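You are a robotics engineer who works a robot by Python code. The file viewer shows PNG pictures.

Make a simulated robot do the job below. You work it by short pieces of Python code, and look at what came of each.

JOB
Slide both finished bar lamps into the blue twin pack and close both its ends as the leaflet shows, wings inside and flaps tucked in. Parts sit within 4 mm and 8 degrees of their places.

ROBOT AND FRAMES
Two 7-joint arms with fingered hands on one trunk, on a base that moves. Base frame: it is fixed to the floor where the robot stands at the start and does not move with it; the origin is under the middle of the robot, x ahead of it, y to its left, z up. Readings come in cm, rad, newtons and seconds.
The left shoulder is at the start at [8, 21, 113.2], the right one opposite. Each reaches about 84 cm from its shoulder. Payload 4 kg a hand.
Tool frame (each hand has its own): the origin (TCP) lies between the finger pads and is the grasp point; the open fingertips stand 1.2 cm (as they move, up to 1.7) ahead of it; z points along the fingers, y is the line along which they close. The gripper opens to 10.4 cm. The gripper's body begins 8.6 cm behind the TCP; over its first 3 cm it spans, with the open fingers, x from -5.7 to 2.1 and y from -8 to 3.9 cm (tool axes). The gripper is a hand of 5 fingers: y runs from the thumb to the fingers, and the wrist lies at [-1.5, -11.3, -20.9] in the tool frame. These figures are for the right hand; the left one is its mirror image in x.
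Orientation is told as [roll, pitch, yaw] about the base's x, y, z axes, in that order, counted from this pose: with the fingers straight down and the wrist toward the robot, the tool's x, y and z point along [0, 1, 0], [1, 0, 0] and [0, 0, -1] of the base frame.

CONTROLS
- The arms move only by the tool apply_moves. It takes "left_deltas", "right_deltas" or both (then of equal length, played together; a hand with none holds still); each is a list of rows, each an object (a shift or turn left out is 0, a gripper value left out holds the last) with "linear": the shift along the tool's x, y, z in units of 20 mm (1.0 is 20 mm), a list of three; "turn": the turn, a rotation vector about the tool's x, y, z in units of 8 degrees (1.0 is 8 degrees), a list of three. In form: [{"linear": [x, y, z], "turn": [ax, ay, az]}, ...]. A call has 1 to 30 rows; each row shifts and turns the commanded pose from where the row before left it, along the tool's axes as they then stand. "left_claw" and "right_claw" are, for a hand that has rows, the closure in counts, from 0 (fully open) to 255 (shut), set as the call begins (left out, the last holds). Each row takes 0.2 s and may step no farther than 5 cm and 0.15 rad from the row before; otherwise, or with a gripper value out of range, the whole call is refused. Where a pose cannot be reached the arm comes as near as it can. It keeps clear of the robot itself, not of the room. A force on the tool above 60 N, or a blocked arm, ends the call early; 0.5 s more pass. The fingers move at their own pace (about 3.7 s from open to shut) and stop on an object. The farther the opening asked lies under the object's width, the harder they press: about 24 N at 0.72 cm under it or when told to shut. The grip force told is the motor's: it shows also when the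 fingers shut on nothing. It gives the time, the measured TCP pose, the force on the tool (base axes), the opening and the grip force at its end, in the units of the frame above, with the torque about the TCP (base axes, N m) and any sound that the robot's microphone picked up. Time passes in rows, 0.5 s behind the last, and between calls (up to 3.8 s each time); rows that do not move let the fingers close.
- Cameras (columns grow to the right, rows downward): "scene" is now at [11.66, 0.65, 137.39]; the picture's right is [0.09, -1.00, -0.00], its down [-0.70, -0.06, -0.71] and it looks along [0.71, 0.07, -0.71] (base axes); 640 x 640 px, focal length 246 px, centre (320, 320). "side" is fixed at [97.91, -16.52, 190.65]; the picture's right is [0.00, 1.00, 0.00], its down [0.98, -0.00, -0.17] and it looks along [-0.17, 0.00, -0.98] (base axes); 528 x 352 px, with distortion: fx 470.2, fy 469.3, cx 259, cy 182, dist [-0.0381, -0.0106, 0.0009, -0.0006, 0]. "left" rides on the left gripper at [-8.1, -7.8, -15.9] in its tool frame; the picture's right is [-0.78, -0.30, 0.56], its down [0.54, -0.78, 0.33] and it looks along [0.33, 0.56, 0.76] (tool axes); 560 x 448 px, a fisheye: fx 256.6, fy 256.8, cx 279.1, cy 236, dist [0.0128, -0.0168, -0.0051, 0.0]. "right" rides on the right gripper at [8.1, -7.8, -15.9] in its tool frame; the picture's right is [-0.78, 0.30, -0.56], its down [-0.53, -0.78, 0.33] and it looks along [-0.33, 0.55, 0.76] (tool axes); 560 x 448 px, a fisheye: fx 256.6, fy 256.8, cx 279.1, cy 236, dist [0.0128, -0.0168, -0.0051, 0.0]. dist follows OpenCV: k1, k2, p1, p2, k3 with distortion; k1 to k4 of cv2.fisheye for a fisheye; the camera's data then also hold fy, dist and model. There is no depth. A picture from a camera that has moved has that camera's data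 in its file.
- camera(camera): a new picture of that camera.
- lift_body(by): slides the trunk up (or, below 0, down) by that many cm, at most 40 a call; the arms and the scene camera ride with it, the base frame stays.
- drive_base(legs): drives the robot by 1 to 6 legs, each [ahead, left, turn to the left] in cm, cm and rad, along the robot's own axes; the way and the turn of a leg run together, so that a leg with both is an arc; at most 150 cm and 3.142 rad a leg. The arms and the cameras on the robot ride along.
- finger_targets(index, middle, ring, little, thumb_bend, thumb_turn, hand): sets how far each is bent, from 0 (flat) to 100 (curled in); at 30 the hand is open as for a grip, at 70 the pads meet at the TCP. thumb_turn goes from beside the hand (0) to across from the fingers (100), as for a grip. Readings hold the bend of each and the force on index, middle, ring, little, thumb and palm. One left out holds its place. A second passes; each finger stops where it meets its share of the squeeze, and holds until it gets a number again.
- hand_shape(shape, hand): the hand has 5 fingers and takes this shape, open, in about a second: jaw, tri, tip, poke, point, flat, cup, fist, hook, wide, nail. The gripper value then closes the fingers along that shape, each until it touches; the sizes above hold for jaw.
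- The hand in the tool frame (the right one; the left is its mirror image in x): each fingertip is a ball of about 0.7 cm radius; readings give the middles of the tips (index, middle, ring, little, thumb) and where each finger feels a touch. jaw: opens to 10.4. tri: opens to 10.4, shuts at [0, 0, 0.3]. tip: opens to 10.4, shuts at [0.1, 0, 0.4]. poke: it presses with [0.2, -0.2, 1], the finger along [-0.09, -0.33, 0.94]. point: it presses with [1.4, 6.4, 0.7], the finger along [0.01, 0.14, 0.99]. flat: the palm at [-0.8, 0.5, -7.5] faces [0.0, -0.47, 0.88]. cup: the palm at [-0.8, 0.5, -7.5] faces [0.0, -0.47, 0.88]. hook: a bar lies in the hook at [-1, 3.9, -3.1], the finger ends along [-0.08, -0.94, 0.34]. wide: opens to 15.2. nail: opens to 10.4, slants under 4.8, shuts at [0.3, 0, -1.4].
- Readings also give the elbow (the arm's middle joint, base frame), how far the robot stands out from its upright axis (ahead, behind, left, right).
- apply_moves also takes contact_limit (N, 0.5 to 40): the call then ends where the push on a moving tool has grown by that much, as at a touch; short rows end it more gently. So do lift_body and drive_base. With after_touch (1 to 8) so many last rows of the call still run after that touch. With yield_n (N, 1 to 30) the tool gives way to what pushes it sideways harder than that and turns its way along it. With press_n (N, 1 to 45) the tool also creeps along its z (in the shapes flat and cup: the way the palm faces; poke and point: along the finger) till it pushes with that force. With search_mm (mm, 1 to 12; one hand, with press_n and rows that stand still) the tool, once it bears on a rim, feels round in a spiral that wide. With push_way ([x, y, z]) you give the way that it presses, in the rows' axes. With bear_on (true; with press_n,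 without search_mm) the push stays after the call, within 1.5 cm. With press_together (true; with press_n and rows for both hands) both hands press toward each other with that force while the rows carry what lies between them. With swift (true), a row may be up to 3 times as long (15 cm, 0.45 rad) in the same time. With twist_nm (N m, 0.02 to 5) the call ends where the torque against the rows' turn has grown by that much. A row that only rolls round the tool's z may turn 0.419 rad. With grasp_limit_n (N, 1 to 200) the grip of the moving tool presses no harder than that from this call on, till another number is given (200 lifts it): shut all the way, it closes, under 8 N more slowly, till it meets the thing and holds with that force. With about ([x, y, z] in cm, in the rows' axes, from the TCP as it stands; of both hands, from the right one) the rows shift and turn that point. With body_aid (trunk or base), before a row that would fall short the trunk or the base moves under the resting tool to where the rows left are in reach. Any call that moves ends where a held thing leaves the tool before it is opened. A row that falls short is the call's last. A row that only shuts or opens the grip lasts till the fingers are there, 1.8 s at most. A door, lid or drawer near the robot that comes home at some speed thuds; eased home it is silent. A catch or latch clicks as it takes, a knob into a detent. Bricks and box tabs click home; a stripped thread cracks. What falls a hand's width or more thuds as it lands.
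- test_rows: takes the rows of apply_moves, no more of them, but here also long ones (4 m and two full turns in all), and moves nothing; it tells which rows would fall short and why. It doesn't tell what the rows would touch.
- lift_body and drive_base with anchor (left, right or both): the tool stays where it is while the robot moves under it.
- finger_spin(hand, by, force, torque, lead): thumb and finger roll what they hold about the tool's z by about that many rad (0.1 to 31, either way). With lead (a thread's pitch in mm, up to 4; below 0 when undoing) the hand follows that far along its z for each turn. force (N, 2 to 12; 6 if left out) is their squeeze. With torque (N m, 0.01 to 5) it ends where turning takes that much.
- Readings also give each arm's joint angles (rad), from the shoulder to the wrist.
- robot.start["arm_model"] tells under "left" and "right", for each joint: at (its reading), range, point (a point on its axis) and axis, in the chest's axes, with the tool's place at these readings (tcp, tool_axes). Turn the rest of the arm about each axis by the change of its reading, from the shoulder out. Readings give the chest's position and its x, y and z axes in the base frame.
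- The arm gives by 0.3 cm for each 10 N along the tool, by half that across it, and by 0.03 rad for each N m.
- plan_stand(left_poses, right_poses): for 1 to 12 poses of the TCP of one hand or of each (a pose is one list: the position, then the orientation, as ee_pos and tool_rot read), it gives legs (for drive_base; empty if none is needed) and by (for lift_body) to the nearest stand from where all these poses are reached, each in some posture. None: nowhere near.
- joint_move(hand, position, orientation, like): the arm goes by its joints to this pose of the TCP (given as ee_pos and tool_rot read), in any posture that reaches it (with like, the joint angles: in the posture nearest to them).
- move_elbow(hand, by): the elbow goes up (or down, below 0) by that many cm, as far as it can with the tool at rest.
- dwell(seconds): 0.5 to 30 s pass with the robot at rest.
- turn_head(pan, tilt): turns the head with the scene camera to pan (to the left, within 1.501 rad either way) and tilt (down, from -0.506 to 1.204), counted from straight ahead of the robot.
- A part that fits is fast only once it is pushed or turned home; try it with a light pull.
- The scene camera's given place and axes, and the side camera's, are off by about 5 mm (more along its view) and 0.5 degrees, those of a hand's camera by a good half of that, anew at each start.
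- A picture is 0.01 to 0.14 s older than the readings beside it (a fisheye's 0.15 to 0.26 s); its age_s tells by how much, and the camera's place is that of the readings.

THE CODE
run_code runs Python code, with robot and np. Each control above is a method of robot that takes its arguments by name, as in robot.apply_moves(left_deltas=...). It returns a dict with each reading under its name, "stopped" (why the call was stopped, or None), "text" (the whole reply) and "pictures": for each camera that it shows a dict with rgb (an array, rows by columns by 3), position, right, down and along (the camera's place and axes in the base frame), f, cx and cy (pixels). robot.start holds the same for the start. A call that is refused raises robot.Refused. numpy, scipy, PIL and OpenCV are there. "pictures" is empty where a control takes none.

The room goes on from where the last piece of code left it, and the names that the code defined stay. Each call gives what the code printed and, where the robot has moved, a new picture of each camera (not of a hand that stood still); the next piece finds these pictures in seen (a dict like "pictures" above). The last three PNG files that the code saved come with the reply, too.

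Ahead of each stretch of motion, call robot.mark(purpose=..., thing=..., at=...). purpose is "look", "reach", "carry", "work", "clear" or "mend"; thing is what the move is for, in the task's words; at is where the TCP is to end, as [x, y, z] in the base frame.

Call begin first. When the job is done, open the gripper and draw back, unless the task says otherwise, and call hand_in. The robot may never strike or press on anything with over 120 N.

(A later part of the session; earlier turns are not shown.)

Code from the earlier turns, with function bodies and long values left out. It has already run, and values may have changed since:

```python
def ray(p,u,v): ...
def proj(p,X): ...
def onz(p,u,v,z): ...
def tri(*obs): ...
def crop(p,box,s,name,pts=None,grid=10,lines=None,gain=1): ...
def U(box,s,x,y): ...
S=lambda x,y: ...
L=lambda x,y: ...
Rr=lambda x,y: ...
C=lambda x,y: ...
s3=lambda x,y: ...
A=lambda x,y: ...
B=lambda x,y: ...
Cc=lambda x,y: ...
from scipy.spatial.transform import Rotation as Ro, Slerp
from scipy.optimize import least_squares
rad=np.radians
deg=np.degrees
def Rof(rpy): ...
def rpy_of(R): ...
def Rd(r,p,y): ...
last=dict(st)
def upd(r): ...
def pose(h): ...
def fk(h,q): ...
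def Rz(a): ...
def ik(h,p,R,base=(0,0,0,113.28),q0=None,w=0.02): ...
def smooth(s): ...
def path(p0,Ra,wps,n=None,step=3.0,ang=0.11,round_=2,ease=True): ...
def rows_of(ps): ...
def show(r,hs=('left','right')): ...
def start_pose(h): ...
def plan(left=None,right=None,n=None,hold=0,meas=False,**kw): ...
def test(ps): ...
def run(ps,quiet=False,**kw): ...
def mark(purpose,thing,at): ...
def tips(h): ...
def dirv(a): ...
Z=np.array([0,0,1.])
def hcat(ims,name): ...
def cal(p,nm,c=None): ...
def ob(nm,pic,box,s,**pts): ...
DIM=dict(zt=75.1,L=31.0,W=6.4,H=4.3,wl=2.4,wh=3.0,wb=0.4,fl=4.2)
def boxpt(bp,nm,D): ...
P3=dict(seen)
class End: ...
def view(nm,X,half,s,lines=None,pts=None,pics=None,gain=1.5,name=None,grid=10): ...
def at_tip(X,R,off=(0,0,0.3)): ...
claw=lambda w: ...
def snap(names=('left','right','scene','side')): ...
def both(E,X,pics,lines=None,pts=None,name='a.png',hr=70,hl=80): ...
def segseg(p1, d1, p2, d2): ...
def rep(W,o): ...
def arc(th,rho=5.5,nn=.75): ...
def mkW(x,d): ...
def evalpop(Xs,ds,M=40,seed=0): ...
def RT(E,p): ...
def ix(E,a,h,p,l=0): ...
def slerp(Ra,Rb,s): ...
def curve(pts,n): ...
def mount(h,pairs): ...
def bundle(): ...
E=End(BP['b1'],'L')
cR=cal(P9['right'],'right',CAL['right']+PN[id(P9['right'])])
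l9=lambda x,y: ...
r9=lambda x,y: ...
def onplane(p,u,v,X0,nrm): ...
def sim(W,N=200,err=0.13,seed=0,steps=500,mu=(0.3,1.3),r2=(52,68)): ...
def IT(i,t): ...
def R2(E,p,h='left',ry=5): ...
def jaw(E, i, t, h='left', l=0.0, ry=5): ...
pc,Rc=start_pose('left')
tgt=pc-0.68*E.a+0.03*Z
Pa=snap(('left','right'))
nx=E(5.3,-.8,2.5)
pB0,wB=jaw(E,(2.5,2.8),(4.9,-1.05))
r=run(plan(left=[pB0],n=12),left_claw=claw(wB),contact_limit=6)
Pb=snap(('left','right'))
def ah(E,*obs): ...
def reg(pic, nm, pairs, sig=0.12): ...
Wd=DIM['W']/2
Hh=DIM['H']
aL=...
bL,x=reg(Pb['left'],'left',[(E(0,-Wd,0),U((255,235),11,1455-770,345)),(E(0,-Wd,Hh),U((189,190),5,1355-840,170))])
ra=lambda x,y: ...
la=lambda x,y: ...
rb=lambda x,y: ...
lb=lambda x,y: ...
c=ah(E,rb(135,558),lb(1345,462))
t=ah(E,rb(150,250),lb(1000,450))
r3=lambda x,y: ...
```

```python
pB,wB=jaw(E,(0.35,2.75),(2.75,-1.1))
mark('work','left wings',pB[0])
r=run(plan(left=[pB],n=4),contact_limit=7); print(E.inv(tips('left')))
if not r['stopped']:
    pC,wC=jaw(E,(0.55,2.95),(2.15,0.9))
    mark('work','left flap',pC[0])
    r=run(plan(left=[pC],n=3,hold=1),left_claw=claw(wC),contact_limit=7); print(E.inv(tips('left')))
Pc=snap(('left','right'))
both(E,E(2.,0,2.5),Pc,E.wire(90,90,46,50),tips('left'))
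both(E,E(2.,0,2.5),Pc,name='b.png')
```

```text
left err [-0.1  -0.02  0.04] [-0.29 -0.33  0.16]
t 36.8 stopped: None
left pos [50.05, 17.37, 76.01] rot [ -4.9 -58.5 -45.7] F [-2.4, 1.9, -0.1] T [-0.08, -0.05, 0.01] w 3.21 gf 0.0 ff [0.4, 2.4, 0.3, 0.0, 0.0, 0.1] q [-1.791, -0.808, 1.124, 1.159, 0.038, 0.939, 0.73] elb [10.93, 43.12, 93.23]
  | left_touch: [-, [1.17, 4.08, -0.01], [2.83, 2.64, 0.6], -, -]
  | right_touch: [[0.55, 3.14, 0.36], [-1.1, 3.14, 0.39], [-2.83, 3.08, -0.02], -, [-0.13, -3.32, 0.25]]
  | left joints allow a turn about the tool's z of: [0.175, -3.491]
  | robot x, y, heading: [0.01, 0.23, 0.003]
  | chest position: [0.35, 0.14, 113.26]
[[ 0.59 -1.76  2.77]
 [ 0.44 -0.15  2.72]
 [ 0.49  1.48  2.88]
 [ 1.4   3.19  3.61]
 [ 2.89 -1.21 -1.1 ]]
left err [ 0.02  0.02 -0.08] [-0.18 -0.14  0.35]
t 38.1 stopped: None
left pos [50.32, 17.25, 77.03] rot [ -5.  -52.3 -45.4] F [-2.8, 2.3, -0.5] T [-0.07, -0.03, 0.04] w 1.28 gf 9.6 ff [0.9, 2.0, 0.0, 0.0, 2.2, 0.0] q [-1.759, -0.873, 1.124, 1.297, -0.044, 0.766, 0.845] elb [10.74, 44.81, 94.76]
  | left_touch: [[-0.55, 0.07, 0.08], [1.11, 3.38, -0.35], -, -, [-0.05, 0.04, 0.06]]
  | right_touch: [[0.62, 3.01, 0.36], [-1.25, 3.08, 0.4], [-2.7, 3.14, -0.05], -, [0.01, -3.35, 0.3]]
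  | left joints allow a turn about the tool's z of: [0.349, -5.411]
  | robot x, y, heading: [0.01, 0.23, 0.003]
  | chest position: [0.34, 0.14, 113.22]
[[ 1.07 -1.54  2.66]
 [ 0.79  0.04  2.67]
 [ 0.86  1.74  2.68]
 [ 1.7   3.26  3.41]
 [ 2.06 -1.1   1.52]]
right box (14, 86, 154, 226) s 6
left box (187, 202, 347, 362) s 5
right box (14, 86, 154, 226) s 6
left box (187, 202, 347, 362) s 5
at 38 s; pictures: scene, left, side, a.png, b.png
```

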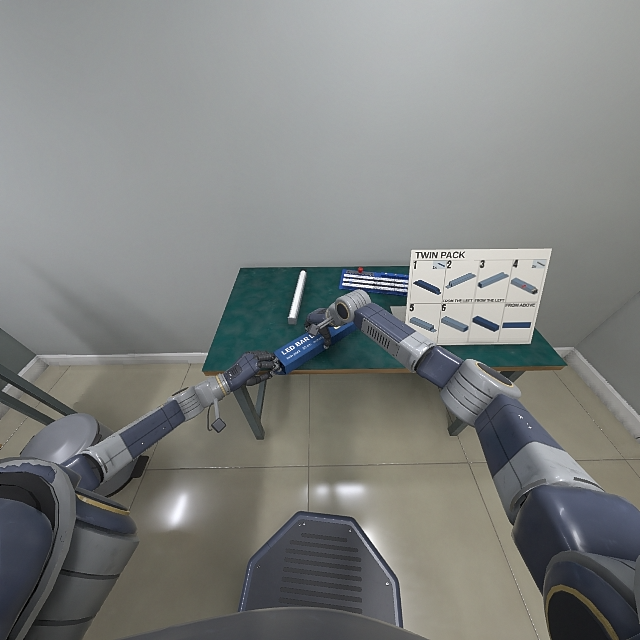

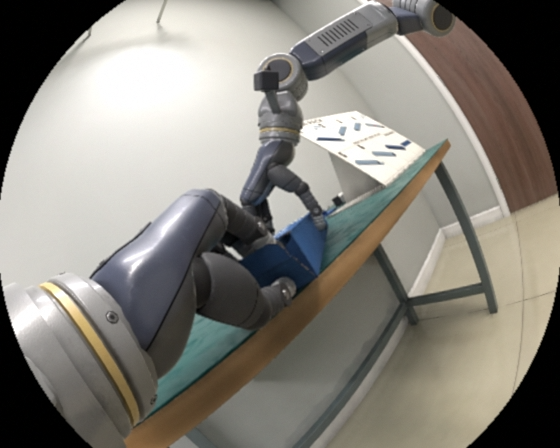

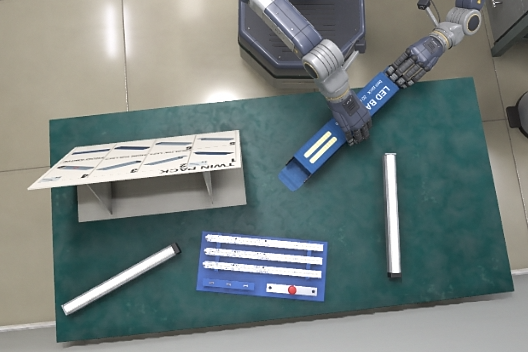

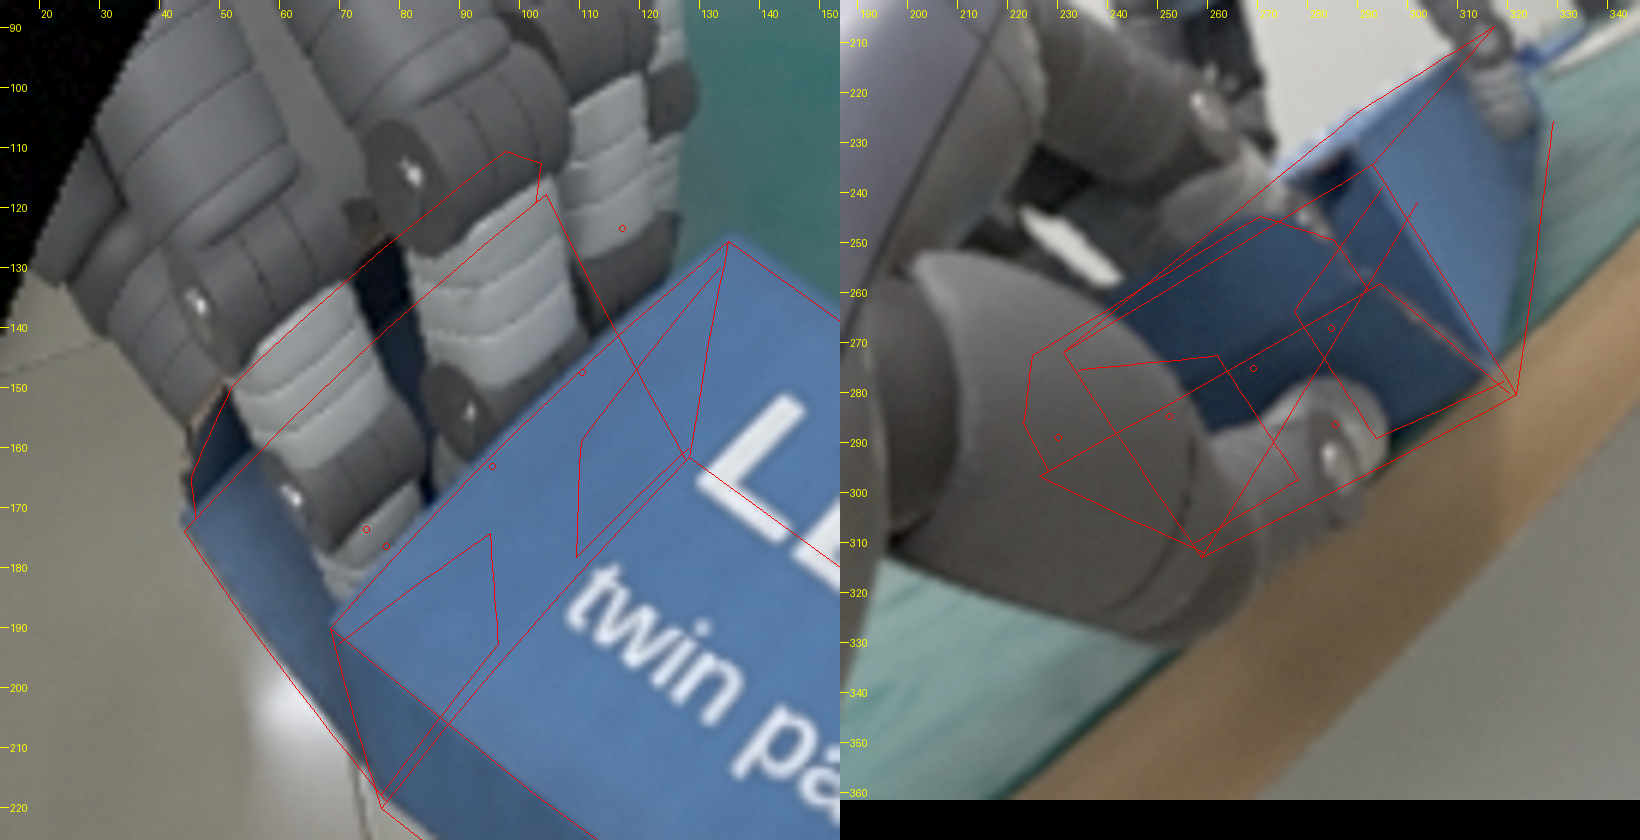

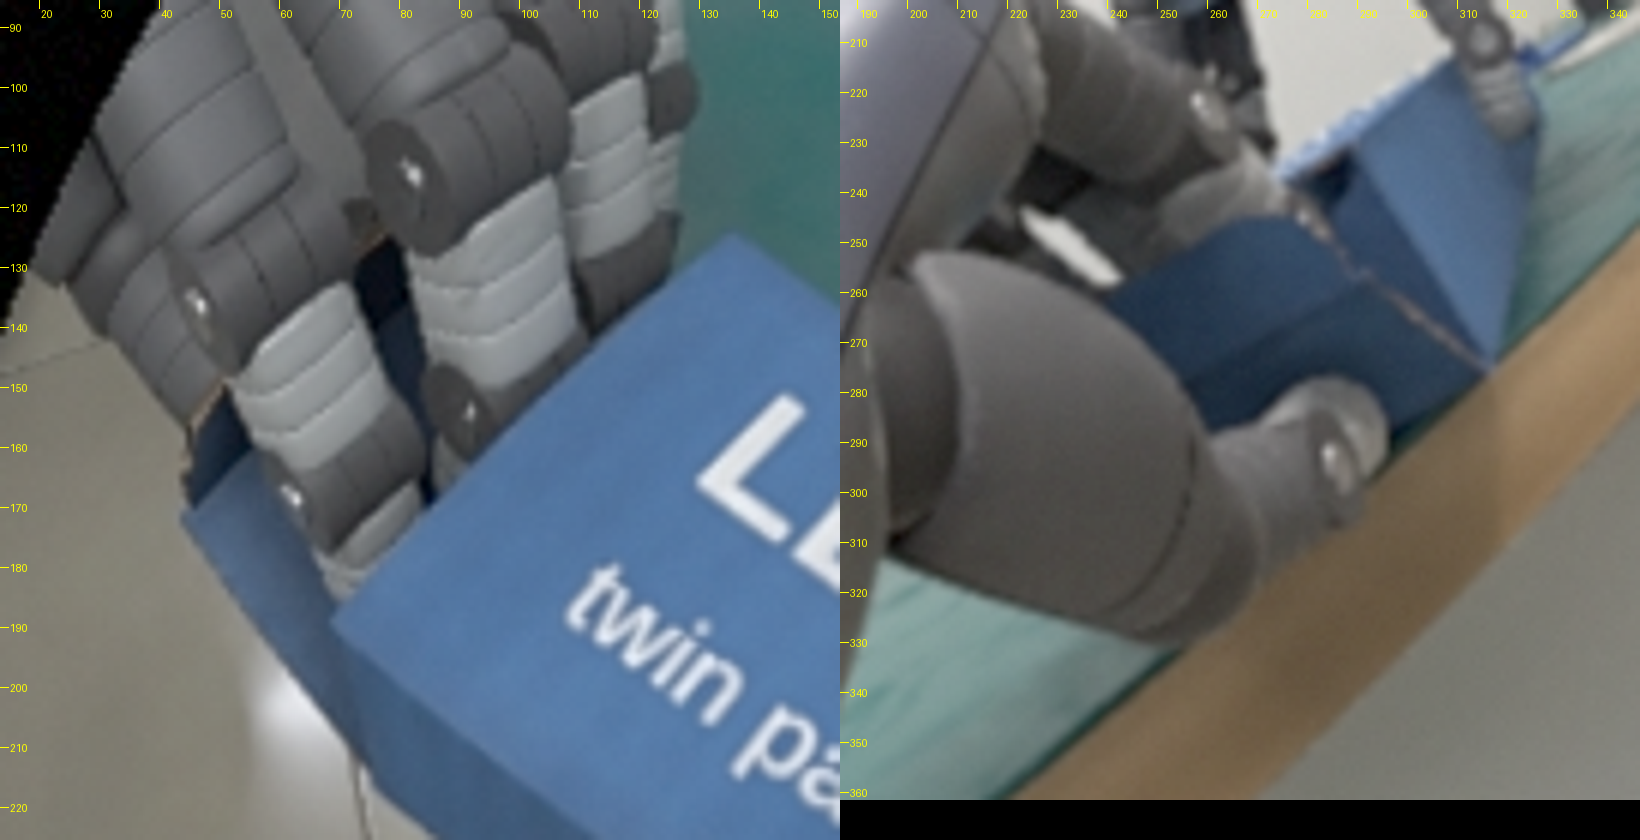

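```python
r=upd(robot.dwell(seconds=0.5)); show(r,['left']); print(E.inv(tips('left')),last['left_fingertips'],last['left_bend'])
Pc=snap(('left','right'))
both(E,E(2.,0,2.5),Pc,E.wire(90,90,60,40),tips('left'))
```

```text
t 39.0 stopped: None
left pos [50.21, 17.27, 77.12] rot [ -5.  -52.3 -45.6] F [-1.4, 2.0, -0.4] T [-0.01, -0.02, 0.01] w 0.65 gf 1.1 ff [0.2, 1.2, 0.0, 0.1, 0.6, 0.0] q [-1.761, -0.874, 1.122, 1.297, -0.044, 0.766, 0.846] elb [10.84, 44.7, 94.62]
  | left_touch: [-, [1.1, 3.12, -0.2], -, -, [-0.05, -0.27, 0.32]]
  | right_touch: [[0.55, 3.05, 0.39], [-1.22, 2.98, 0.39], [-2.71, 3.13, 0.0], -, [0.06, -3.26, 0.27]]
  | robot x, y, heading: [0.01, 0.23, 0.003]
  | chest position: [0.35, 0.14, 113.22]
[[ 0.96 -1.65  2.52]
 [ 0.92  0.03  2.56]
 [ 1.22  1.59  2.44]
 [ 1.98  3.25  3.22]
 [ 2.2  -1.2   1.35]] [[-0.53, 0.75, 0.47], [1.15, 0.81, 0.33], [2.69, 0.54, 0.04], [4.25, 0.7, -1.18], [-0.1, -0.93, 0.17]] [70.0, 69.0, 70.0, 70.0, 67.0, 100.0]
right box (14, 85, 154, 225) s 6
left box (184, 203, 344, 363) s 5
at 39 s; pictures: scene, left, side, a.png
```

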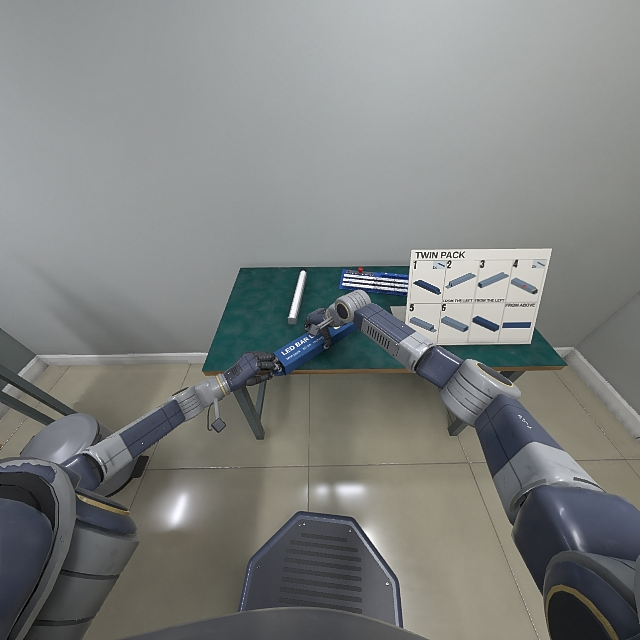

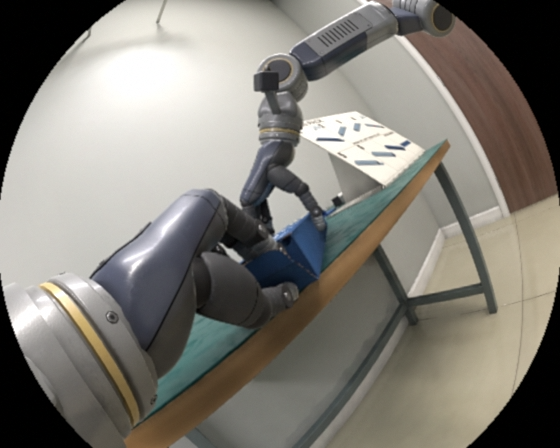

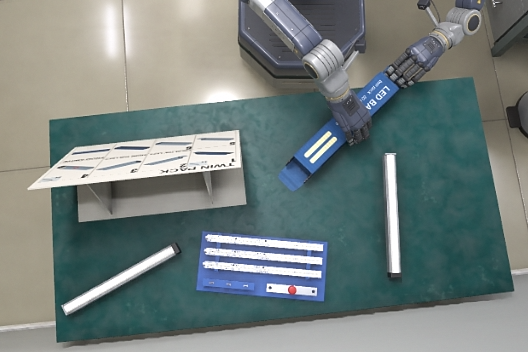

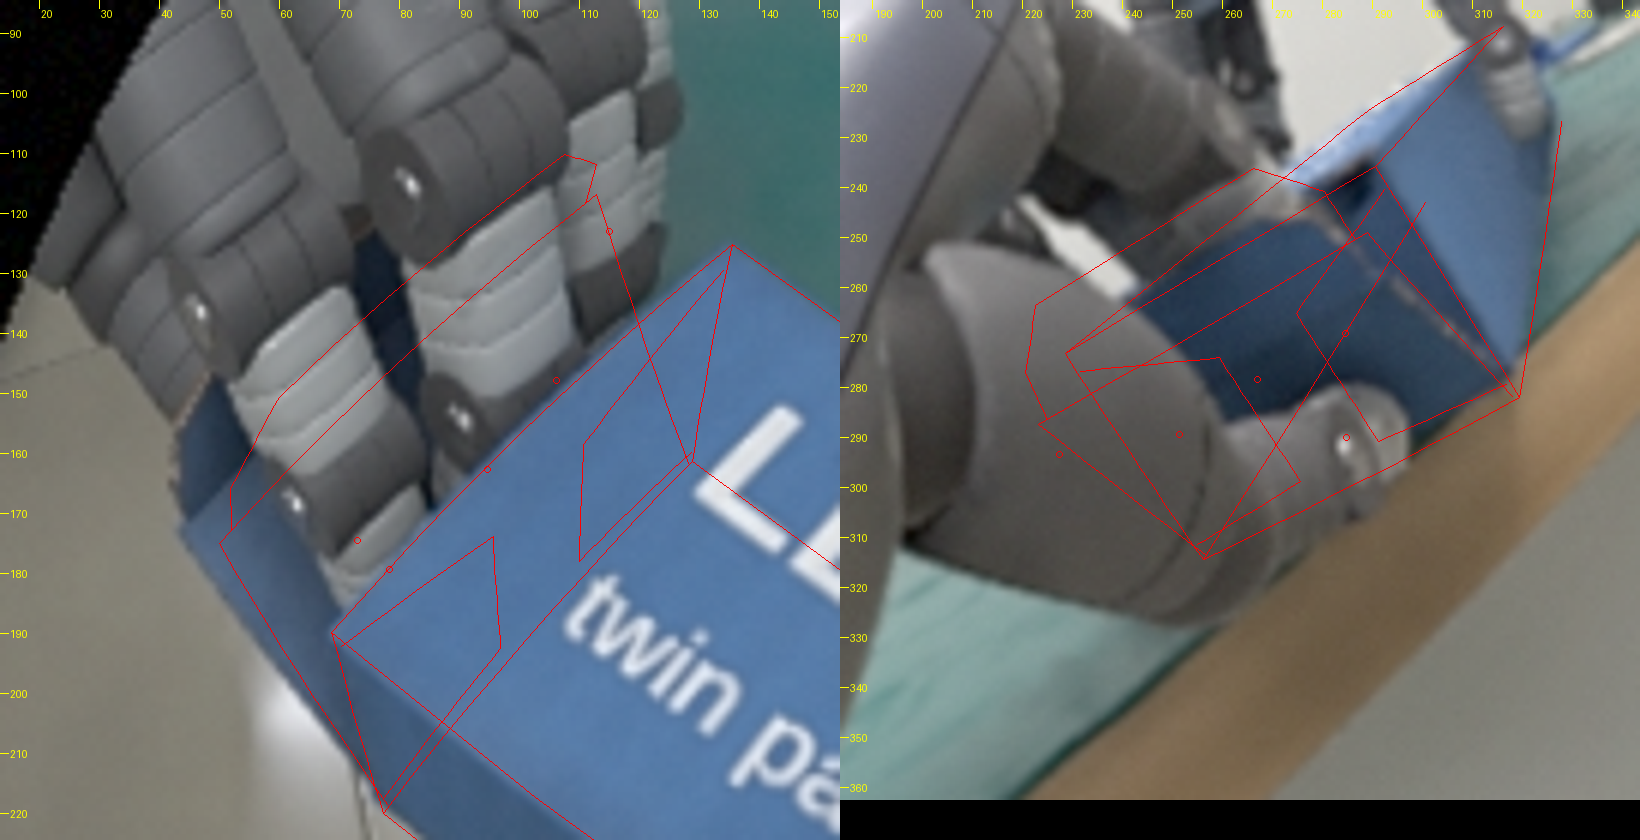

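```python
def sim(W,N=200,err=0.13,seed=0,steps=500,mu=(0.6,1.3),r2=(47,53),lim=(101,106),q1=0):
    g=np.random.default_rng(seed); u=lambda a,b:g.uniform(a,b,N)
    a0=u(0.1,.28); H=u(4.40,4.48); L1=H-.07-u(.26,.33); L2=u(1.58,1.66); O=a0+.07j; lm=rad(u(*lim))
    off=(g.normal(0,err,N)+1j*g.normal(0,err,N)); muf=u(*mu); muc=u(.3,.8); ty=u(1.1,1.5); ya=rad(50); k=ty/ya
    W=np.array(W,float); W=W[:,:,None]*np.ones(N) if W.ndim==2 else W
    q=np.zeros((2,N)); q[1]=rad(u(*r2)); v=np.zeros((2,N)); rest=q.copy(); q+=rad(q1); br=np.zeros((6,N)); I=np.array([[9000.],[900.]]); kc=25.
    cr=lambda a,b:(np.conj(a)*b).imag
    out=[]; fmax=np.zeros(N); prev=None
    for i in range(len(W)-1):
        for j in range(steps):
            w=W[i]+(W[i+1]-W[i])*min(1,(j+1)/(steps*.85))
            pi=w[0]+1j*w[1]+off; pt=pi+w[3]*np.exp(-1j*rad(w[2])); pit=rad(w[2])
            if prev is None: prev=(pi,pt,pit)
            bodies=[(pi,3*np.exp(1j*(rad(120)-pit)),.68,pi-prev[0],muf),(pt,3*np.exp(1j*(rad(65)-pit)),.72,pt-prev[1],muf),(-.075+1j*(H-.075),-5+0j*H,.075,0*pi,muc)]
            om=-(pit-prev[2]); prev=(pi,pt,pit)
            d1=L1*np.exp(1j*q[0]); C=O+d1; d2=(L2-.05)*np.exp(1j*q[1])
            th=np.array([q[0],q[1]-q[0]]); rest=np.clip(rest,th-ya,th+ya); tq=-k*(th-rest); tq[1]-=150*np.maximum(0,th[1]-lm)
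            Q=np.array([tq[0]-tq[1]+200*np.maximum(0,-q[0]),tq[1]]); ss=None; fs=[]
            for bi,(p,d,R,vp,m) in enumerate(bodies):
                for li,(p0,dd) in enumerate(((O,d1),(C,d2))):
                    x,y,s=segseg(p0,dd,p,d); n=x-y; ds=np.abs(n)+1e-9; n=n/ds; pen=np.maximum(R+.075-ds,0); fn=kc*pen*(4 if bi==2 else .8 if bi==0 else .45)
                    cp=x-n*.075; vl=1j*v[0]*(cp-O) if li==0 else 1j*v[0]*d1+1j*v[1]*(cp-C)
                    vb=vp+(1j*om*(cp-p) if bi<2 else 0); tt=1j*n; vt=((vl-vb)*np.conj(tt)).real
                    b=br[2*bi+li]=np.clip(br[2*bi+li]-kc*vt,-m*fn,m*fn); F=fn*n+b*tt
                    if li==0: Q[0]+=cr(cp-O,F)
                    else: Q[0]+=cr(d1,F); Q[1]+=cr(cp-C,F)
                    if bi==0 and li==1: ss=s*L2
                    fs.append(fn)
            v=(v+Q/I)*np.array([[.985],[.95]]); q=q+v; fmax=np.maximum(fmax,np.max(fs[:4],0))
        tip=O+L1*np.exp(1j*q[0])+L2*np.exp(1j*q[1])
        out.append(dict(t1=deg(q[0]),t2=deg(q[1]-q[0]),ta=tip.real,th=tip.imag-(H-.225),s=ss,fi=fs[0]+fs[1],ft=fs[2]+fs[3],fe=fs[4]+fs[5],fmax=fmax.copy()))
    return out
def TI(t,p,d): return (t[0]-d*np.cos(rad(p)),t[1]+d*np.sin(rad(p)),p,d)
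for pm,ta in((72,(1.65,3.4)),(64,(1.45,3.45))):
    W=[TI((3.0,2.5),52,5),TI(ta,pm,5),TI(ta,pm,2.3),TI((2.2,3.1),57,2.3),TI((2.5,2.75),51,2.3),TI((1.9,3.05),51,2.3),TI((1.55,3.4),51,2.3),TI((.95,3.55),51,2.3)]
    rep(W,sim(W,q1=55))
pc,Rc=start_pose('left')
def th_pose(E,t,p,h='left',l=None,ty=-0.9,ry=5):
    return at_tip(E(t[0],(-1.1 if h=='left' else 1.1) if l is None else l,t[1]),R2(E,p,h,ry),(0,ty,0.25))
print(E.inv(pc+Rc@[0,-.9,.25]))
test(plan(left=[th_pose(E,(3.0,2.45),52),th_pose(E,(1.6,3.4),70),th_pose(E,(2.5,2.75),51),th_pose(E,(.9,3.55),51)],step=.5));
```

```text
[ 0.1   8.16 72.    5.  ] t1=74.84/78.43/82.38 t2=47.58/50.05/53.00 ta=-0.33/0.01/0.30 th=1.04/1.11/1.18 s=1.59/1.62/1.66 fi=0.00/0.00/0.00 ft=0.22/0.35/0.46 fe=0.00/0.00/0.00
[ 0.94  5.59 72.    2.3 ] t1=74.93/78.47/82.25 t2=47.29/49.95/52.97 ta=-0.33/0.01/0.28 th=1.04/1.11/1.18 s=1.07/1.28/1.46 fi=0.00/0.00/0.05 ft=0.29/0.35/0.41 fe=0.00/0.00/0.00
[ 0.95  5.03 57.    2.3 ] t1=65.74/69.88/73.73 t2=74.09/82.71/90.38 ta=-0.14/0.18/0.45 th=0.22/0.42/0.62 s=0.89/1.16/1.39 fi=0.45/0.76/2.49 ft=0.00/0.00/0.28 fe=0.00/0.00/0.86
[ 1.05  4.54 51.    2.3 ] t1=60.39/64.80/69.35 t2=97.69/103.80/106.67 ta=0.06/0.35/0.61 th=-0.22/-0.15/0.02 s=0.84/1.05/1.27 fi=0.95/2.67/7.32 ft=0.00/0.00/0.06 fe=0.00/0.00/0.00
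[ 0.45  4.84 51.    2.3 ] t1=69.53/73.59/78.29 t2=85.90/97.82/104.76 ta=-0.55/-0.25/0.01 th=-0.21/0.01/0.35 s=0.78/1.02/1.34 fi=0.00/1.02/3.28 ft=0.00/0.00/1.64 fe=0.00/0.07/1.90
[ 0.1   5.19 51.    2.3 ] t1=76.08/79.97/83.61 t2=69.06/94.38/96.82 ta=-0.94/-0.67/-0.35 th=0.01/0.01/0.71 s=0.85/0.95/1.40 fi=0.00/0.00/0.49 ft=0.17/0.53/0.83 fe=0.00/0.67/0.84
[-0.5   5.34 51.    2.3 ] t1=85.31/89.58/93.80 t2=57.24/85.93/89.97 ta=-1.66/-1.40/-0.85 th=0.01/0.01/0.86 s=0.72/0.78/1.57 fi=0.00/0.00/2.23 ft=0.24/0.43/3.60 fe=0.43/0.56/6.73
ok 0.78 fmax [2.99 7.54]
[-0.74  7.94 64.    5.  ] t1=78.06/81.89/85.80 t2=47.50/49.99/52.96 ta=-0.63/-0.29/-0.00 th=1.02/1.09/1.16 s=1.59/1.62/1.66 fi=0.00/0.00/0.00 ft=0.20/0.34/0.45 fe=0.00/0.00/0.00
[ 0.44  5.52 64.    2.3 ] t1=78.10/82.09/85.77 t2=47.98/52.49/60.27 ta=-0.67/-0.37/-0.09 th=0.87/1.04/1.13 s=1.02/1.28/1.49 fi=0.00/0.03/0.30 ft=0.03/0.30/0.40 fe=0.00/0.00/0.00
[ 0.95  5.03 57.    2.3 ] t1=66.26/70.09/73.85 t2=73.98/82.25/90.24 ta=-0.15/0.16/0.44 th=0.24/0.43/0.62 s=0.88/1.14/1.38 fi=0.44/0.75/2.49 ft=0.00/0.00/0.22 fe=0.00/0.00/0.88
[ 1.05  4.54 51.    2.3 ] t1=60.82/65.05/69.39 t2=97.59/103.74/106.66 ta=0.05/0.33/0.60 th=-0.22/-0.14/0.02 s=0.84/1.03/1.26 fi=0.96/2.67/7.37 ft=0.00/0.00/0.00 fe=0.00/0.00/0.00
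[ 0.45  4.84 51.    2.3 ] t1=69.59/73.75/78.34 t2=85.87/97.77/104.65 ta=-0.56/-0.27/0.01 th=-0.22/0.01/0.34 s=0.78/1.01/1.34 fi=0.00/1.02/3.31 ft=0.00/0.00/1.63 fe=0.00/0.12/1.83
[ 0.1   5.19 51.    2.3 ] t1=76.11/80.10/83.64 t2=69.04/94.39/96.83 ta=-0.94/-0.68/-0.36 th=0.01/0.01/0.71 s=0.84/0.94/1.39 fi=0.00/0.00/0.46 ft=0.09/0.50/0.80 fe=0.00/0.67/0.84
[-0.5   5.34 51.    2.3 ] t1=85.42/89.58/93.80 t2=57.24/86.02/90.16 ta=-1.66/-1.40/-0.86 th=0.01/0.01/0.86 s=0.72/0.78/1.57 fi=0.00/0.00/2.22 ft=0.24/0.43/3.59 fe=0.43/0.56/6.73
ok 0.795 fmax [3.01 7.83]
[ 2.02 -1.07  1.3 ]
n 15 every row is in reach
left fingertips at the last pose, as now bent (base frame): [[51.0, 15.4, 79.6], [52.4, 16.5, 79.7], [53.3, 17.9, 79.5], [54.0, 19.6, 80.3], [50.7, 16.7, 78.2]]
at 39 s; pictures: scene, side
```

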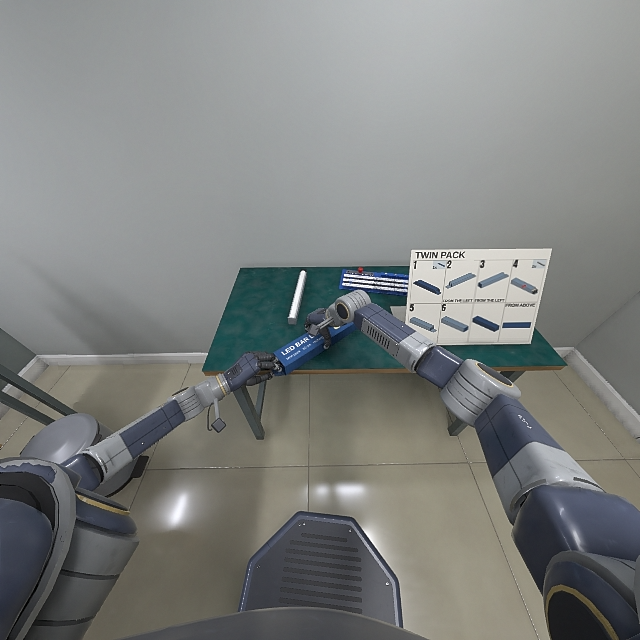

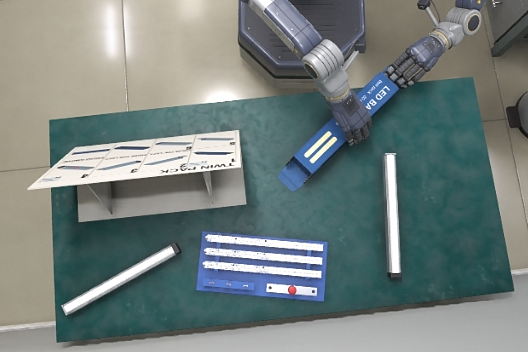

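```python
pD=th_pose(E,(2.85,2.55),52)
mark('work','left flap',pD[0])
r=run(plan(left=[pD],n=4),contact_limit=7); print(E.inv(tips('left')))
r=upd(robot.finger_targets(index=46,middle=46,ring=46,little=46,hand='left')); show(r,['left']); print(E.inv(tips('left')),last['left_fingertips'],last['left_bend'])
Pd=snap(('left','right'))
both(E,E(2.,0,3),Pd,E.wire(88,88,55,50),tips('left'))
both(E,E(2.,0,3),Pd,name='b.png')
```

```text
left err [ 0.07  0.03 -0.18] [-0.22 -0.22  0.23]
t 40.4 stopped: stopped in row 4 (left hand): the held thing left the tool; the commanded pose is now the measured one
left pos [49.77, 17.83, 78.17] rot [ -5.  -52.3 -45.6] F [-0.2, 0.0, -1.5] T [0.0, -0.01, 0.0] w 1.01 gf 0.0 ff [0.0, 0.1, 0.1, 0.1, 0.6, 0.0] q [-1.712, -0.88, 1.136, 1.344, -0.108, 0.759, 0.904] elb [9.54, 44.84, 94.48]
  | left_touch: [-, -, -, -, [-0.01, -0.78, 0.41]]
  | right_touch: [[0.57, 3.1, 0.38], [-1.22, 3.05, 0.39], [-2.67, 3.04, 0.01], -, [-0.01, -3.34, 0.29]]
  | left joints allow a turn about the tool's z of: [0.349, -5.411]
  | robot x, y, heading: [0.01, 0.23, 0.003]
  | chest position: [0.26, 0.14, 113.15]
  | stopped in row 4 (left hand): the held thing left the tool; the commanded pose is now the measured one
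[[ 1.46 -1.69  3.96]
 [ 1.37  0.12  4.05]
 [ 1.6   1.67  4.  ]
 [ 2.27  3.37  4.93]
 [ 3.1  -1.    1.86]]
t 41.7 stopped: None
left pos [49.81, 17.92, 78.2] rot [ -5.  -52.3 -45.6] F [-1.7, 0.8, -0.2] T [-0.04, 0.01, 0.04] w 2.43 gf 0.7 ff [0.0, 0.6, 1.0, 0.0, 0.5, 0.0] q [-1.71, -0.88, 1.136, 1.344, -0.106, 0.759, 0.904] elb [9.54, 44.84, 94.48]
  | left_touch: [-, [1.38, 2.78, 0.91], [2.92, 2.82, 0.81], -, [0.05, -0.79, 0.35]]
  | right_touch: [[0.62, 3.17, 0.38], [-1.13, 3.13, 0.43], [-2.86, 3.12, -0.07], -, [0.03, -3.31, 0.26]]
  | robot x, y, heading: [0.01, 0.23, 0.003]
  | chest position: [0.25, 0.15, 113.16]
[[ 0.74 -1.48  4.76]
 [ 0.64  0.26  4.8 ]
 [ 0.63  1.72  5.12]
 [ 1.09  3.42  6.39]
 [ 3.14 -0.91  1.89]] [[-0.52, 2.26, 0.52], [1.21, 2.36, 0.43], [2.65, 2.62, 0.12], [4.25, 3.35, -1.16], [0.04, -1.48, 0.33]] [57.0, 58.0, 55.0, 52.0, 64.0, 100.0]
right box (13, 82, 153, 222) s 6
left box (193, 205, 353, 365) s 5
right box (13, 82, 153, 222) s 6
left box (193, 205, 353, 365) s 5
at 42 s; pictures: scene, left, side, a.png, b.png
```

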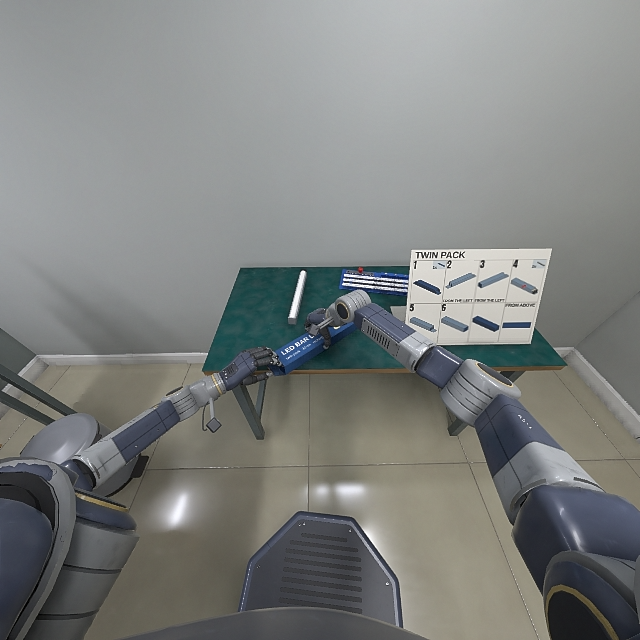

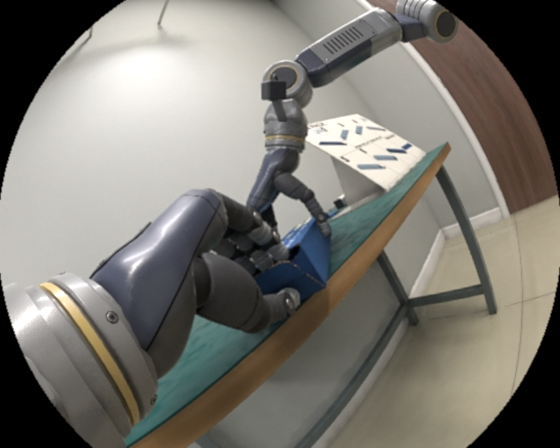

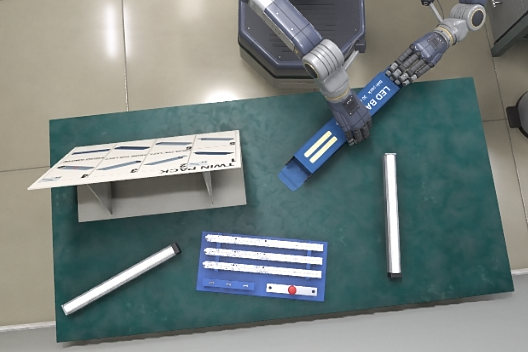

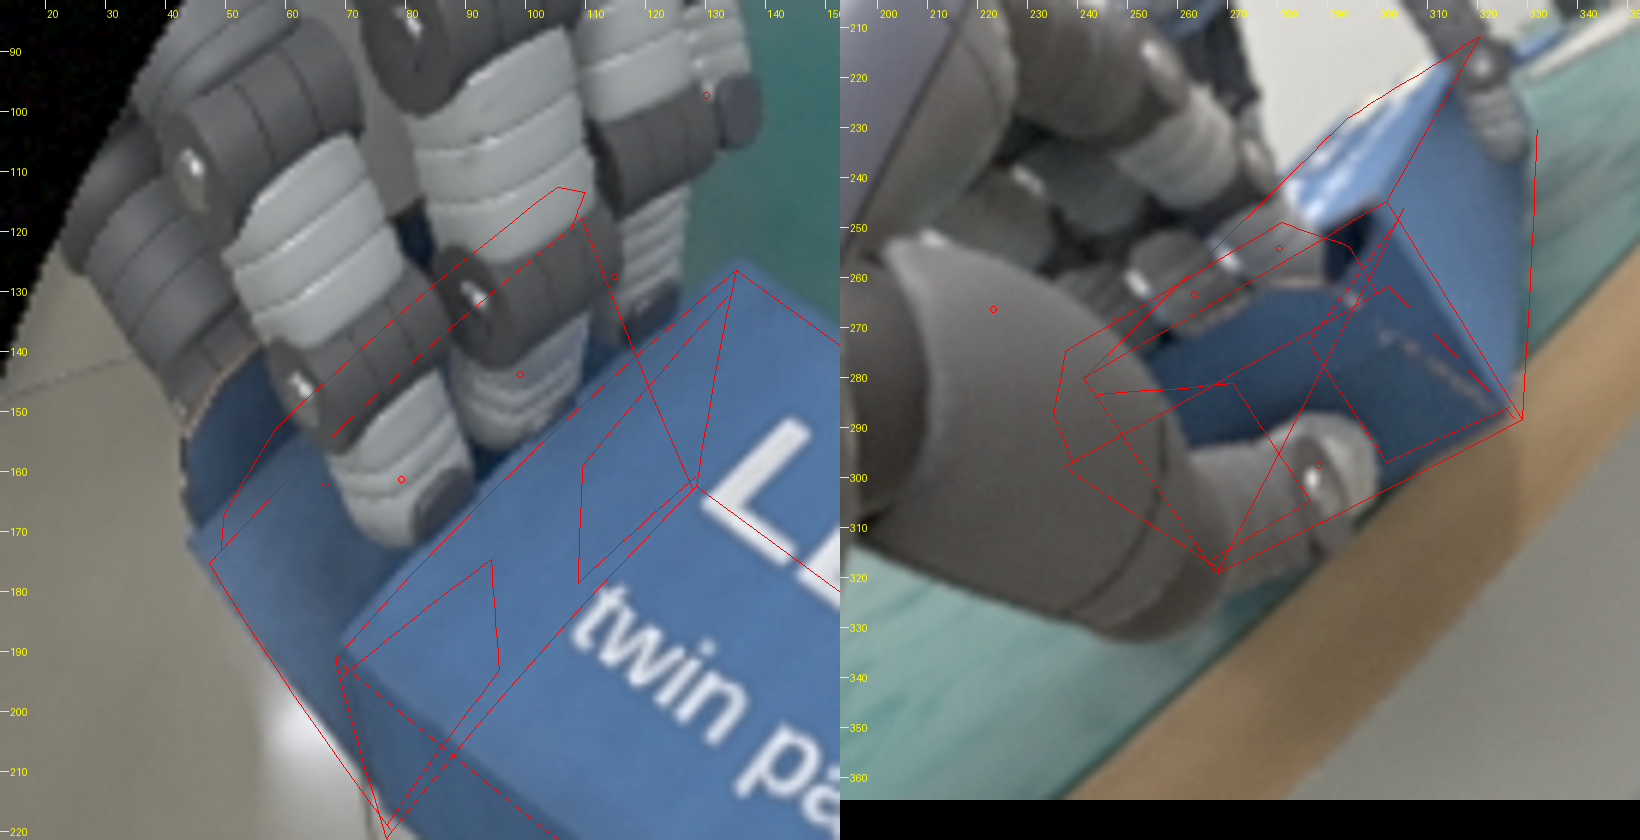

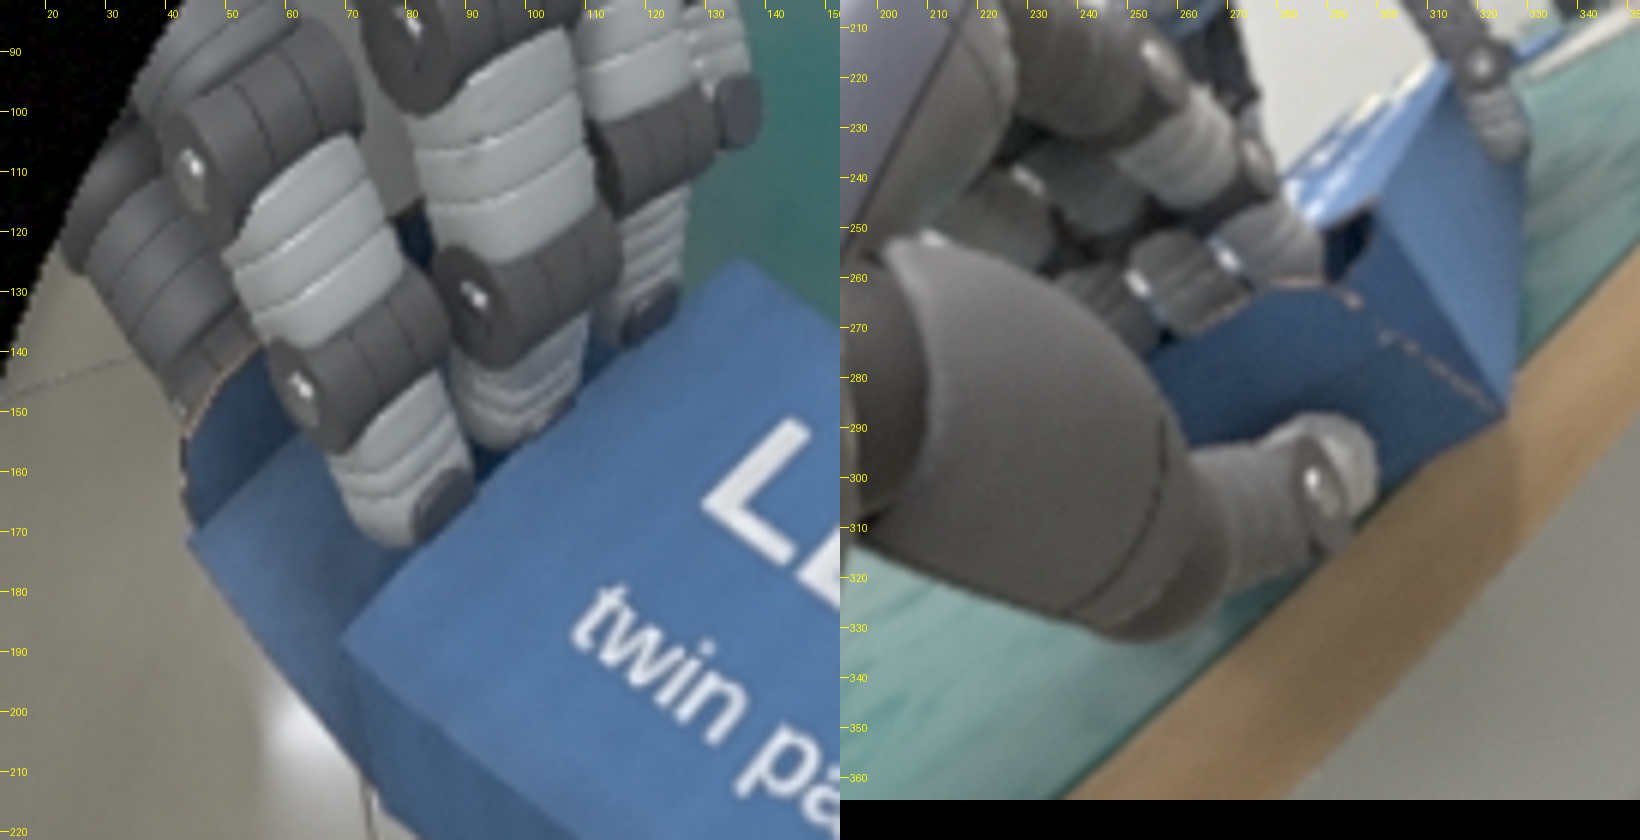

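```python
TY=-1.45
wp=[th_pose(E,(3.0,2.55),54,ty=TY),th_pose(E,(2.3,3.05),59,ty=TY),th_pose(E,(1.5,3.4),65,ty=TY)]
mark('work','left flap',wp[-1][0])
r=run(plan(left=wp,n=6,round_=1),contact_limit=6); print(E.inv(tips('left')),last['left_fingertips'],last['left_bend'])
Pe=snap(('left','right'))
both(E,E(1.,0,3.5),Pe,E.wire(None,None,81,50),tips('left'),hr=55,hl=65)
both(E,E(1.,0,3.5),Pe,name='b.png',hr=55,hl=65)
```

```text
left err [ 0.01 -0.17 -0.1 ] [ 0.15  0.21 -0.1 ]
t 43.8 stopped: None
left pos [50.67, 16.65, 79.66] rot [ -5.1 -64.7 -45.8] F [0.0, -0.3, 0.2] T [0.03, 0.02, 0.01] w 3.86 gf 0.2 ff [0.0, 0.0, 0.0, 0.1, 0.5, 0.0] q [-1.752, -0.737, 1.236, 1.201, -0.066, 0.981, 0.796] elb [9.59, 41.59, 91.21]
  | left_touch: [-, -, -, -, [0.09, -1.09, 0.91]]
  | right_touch: [[0.64, 3.18, 0.41], [-1.12, 3.12, 0.39], [-2.76, 3.07, 0.04], -, [-0.03, -3.34, 0.32]]
  | left joints allow a turn about the tool's z of: [0.175, -3.491]
  | robot x, y, heading: [0.01, 0.23, 0.003]
  | chest position: [0.28, 0.13, 113.15]
[[-0.87 -1.83  7.95]
 [-1.06 -0.18  7.94]
 [-0.9   1.62  8.14]
 [-0.04  3.1   8.6 ]
 [ 1.32 -1.18  3.24]] [[-0.61, 3.72, 0.36], [1.05, 3.79, 0.39], [2.82, 3.9, 0.0], [4.21, 3.95, -1.11], [0.04, -1.48, 0.33]] [46.0, 46.0, 46.0, 46.0, 64.0, 100.0]
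right box (38, 98, 148, 208) s 7
left box (210, 237, 340, 367) s 6
right box (38, 98, 148, 208) s 7
left box (210, 237, 340, 367) s 6
at 44 s; pictures: scene, left, side, a.png, b.png
```

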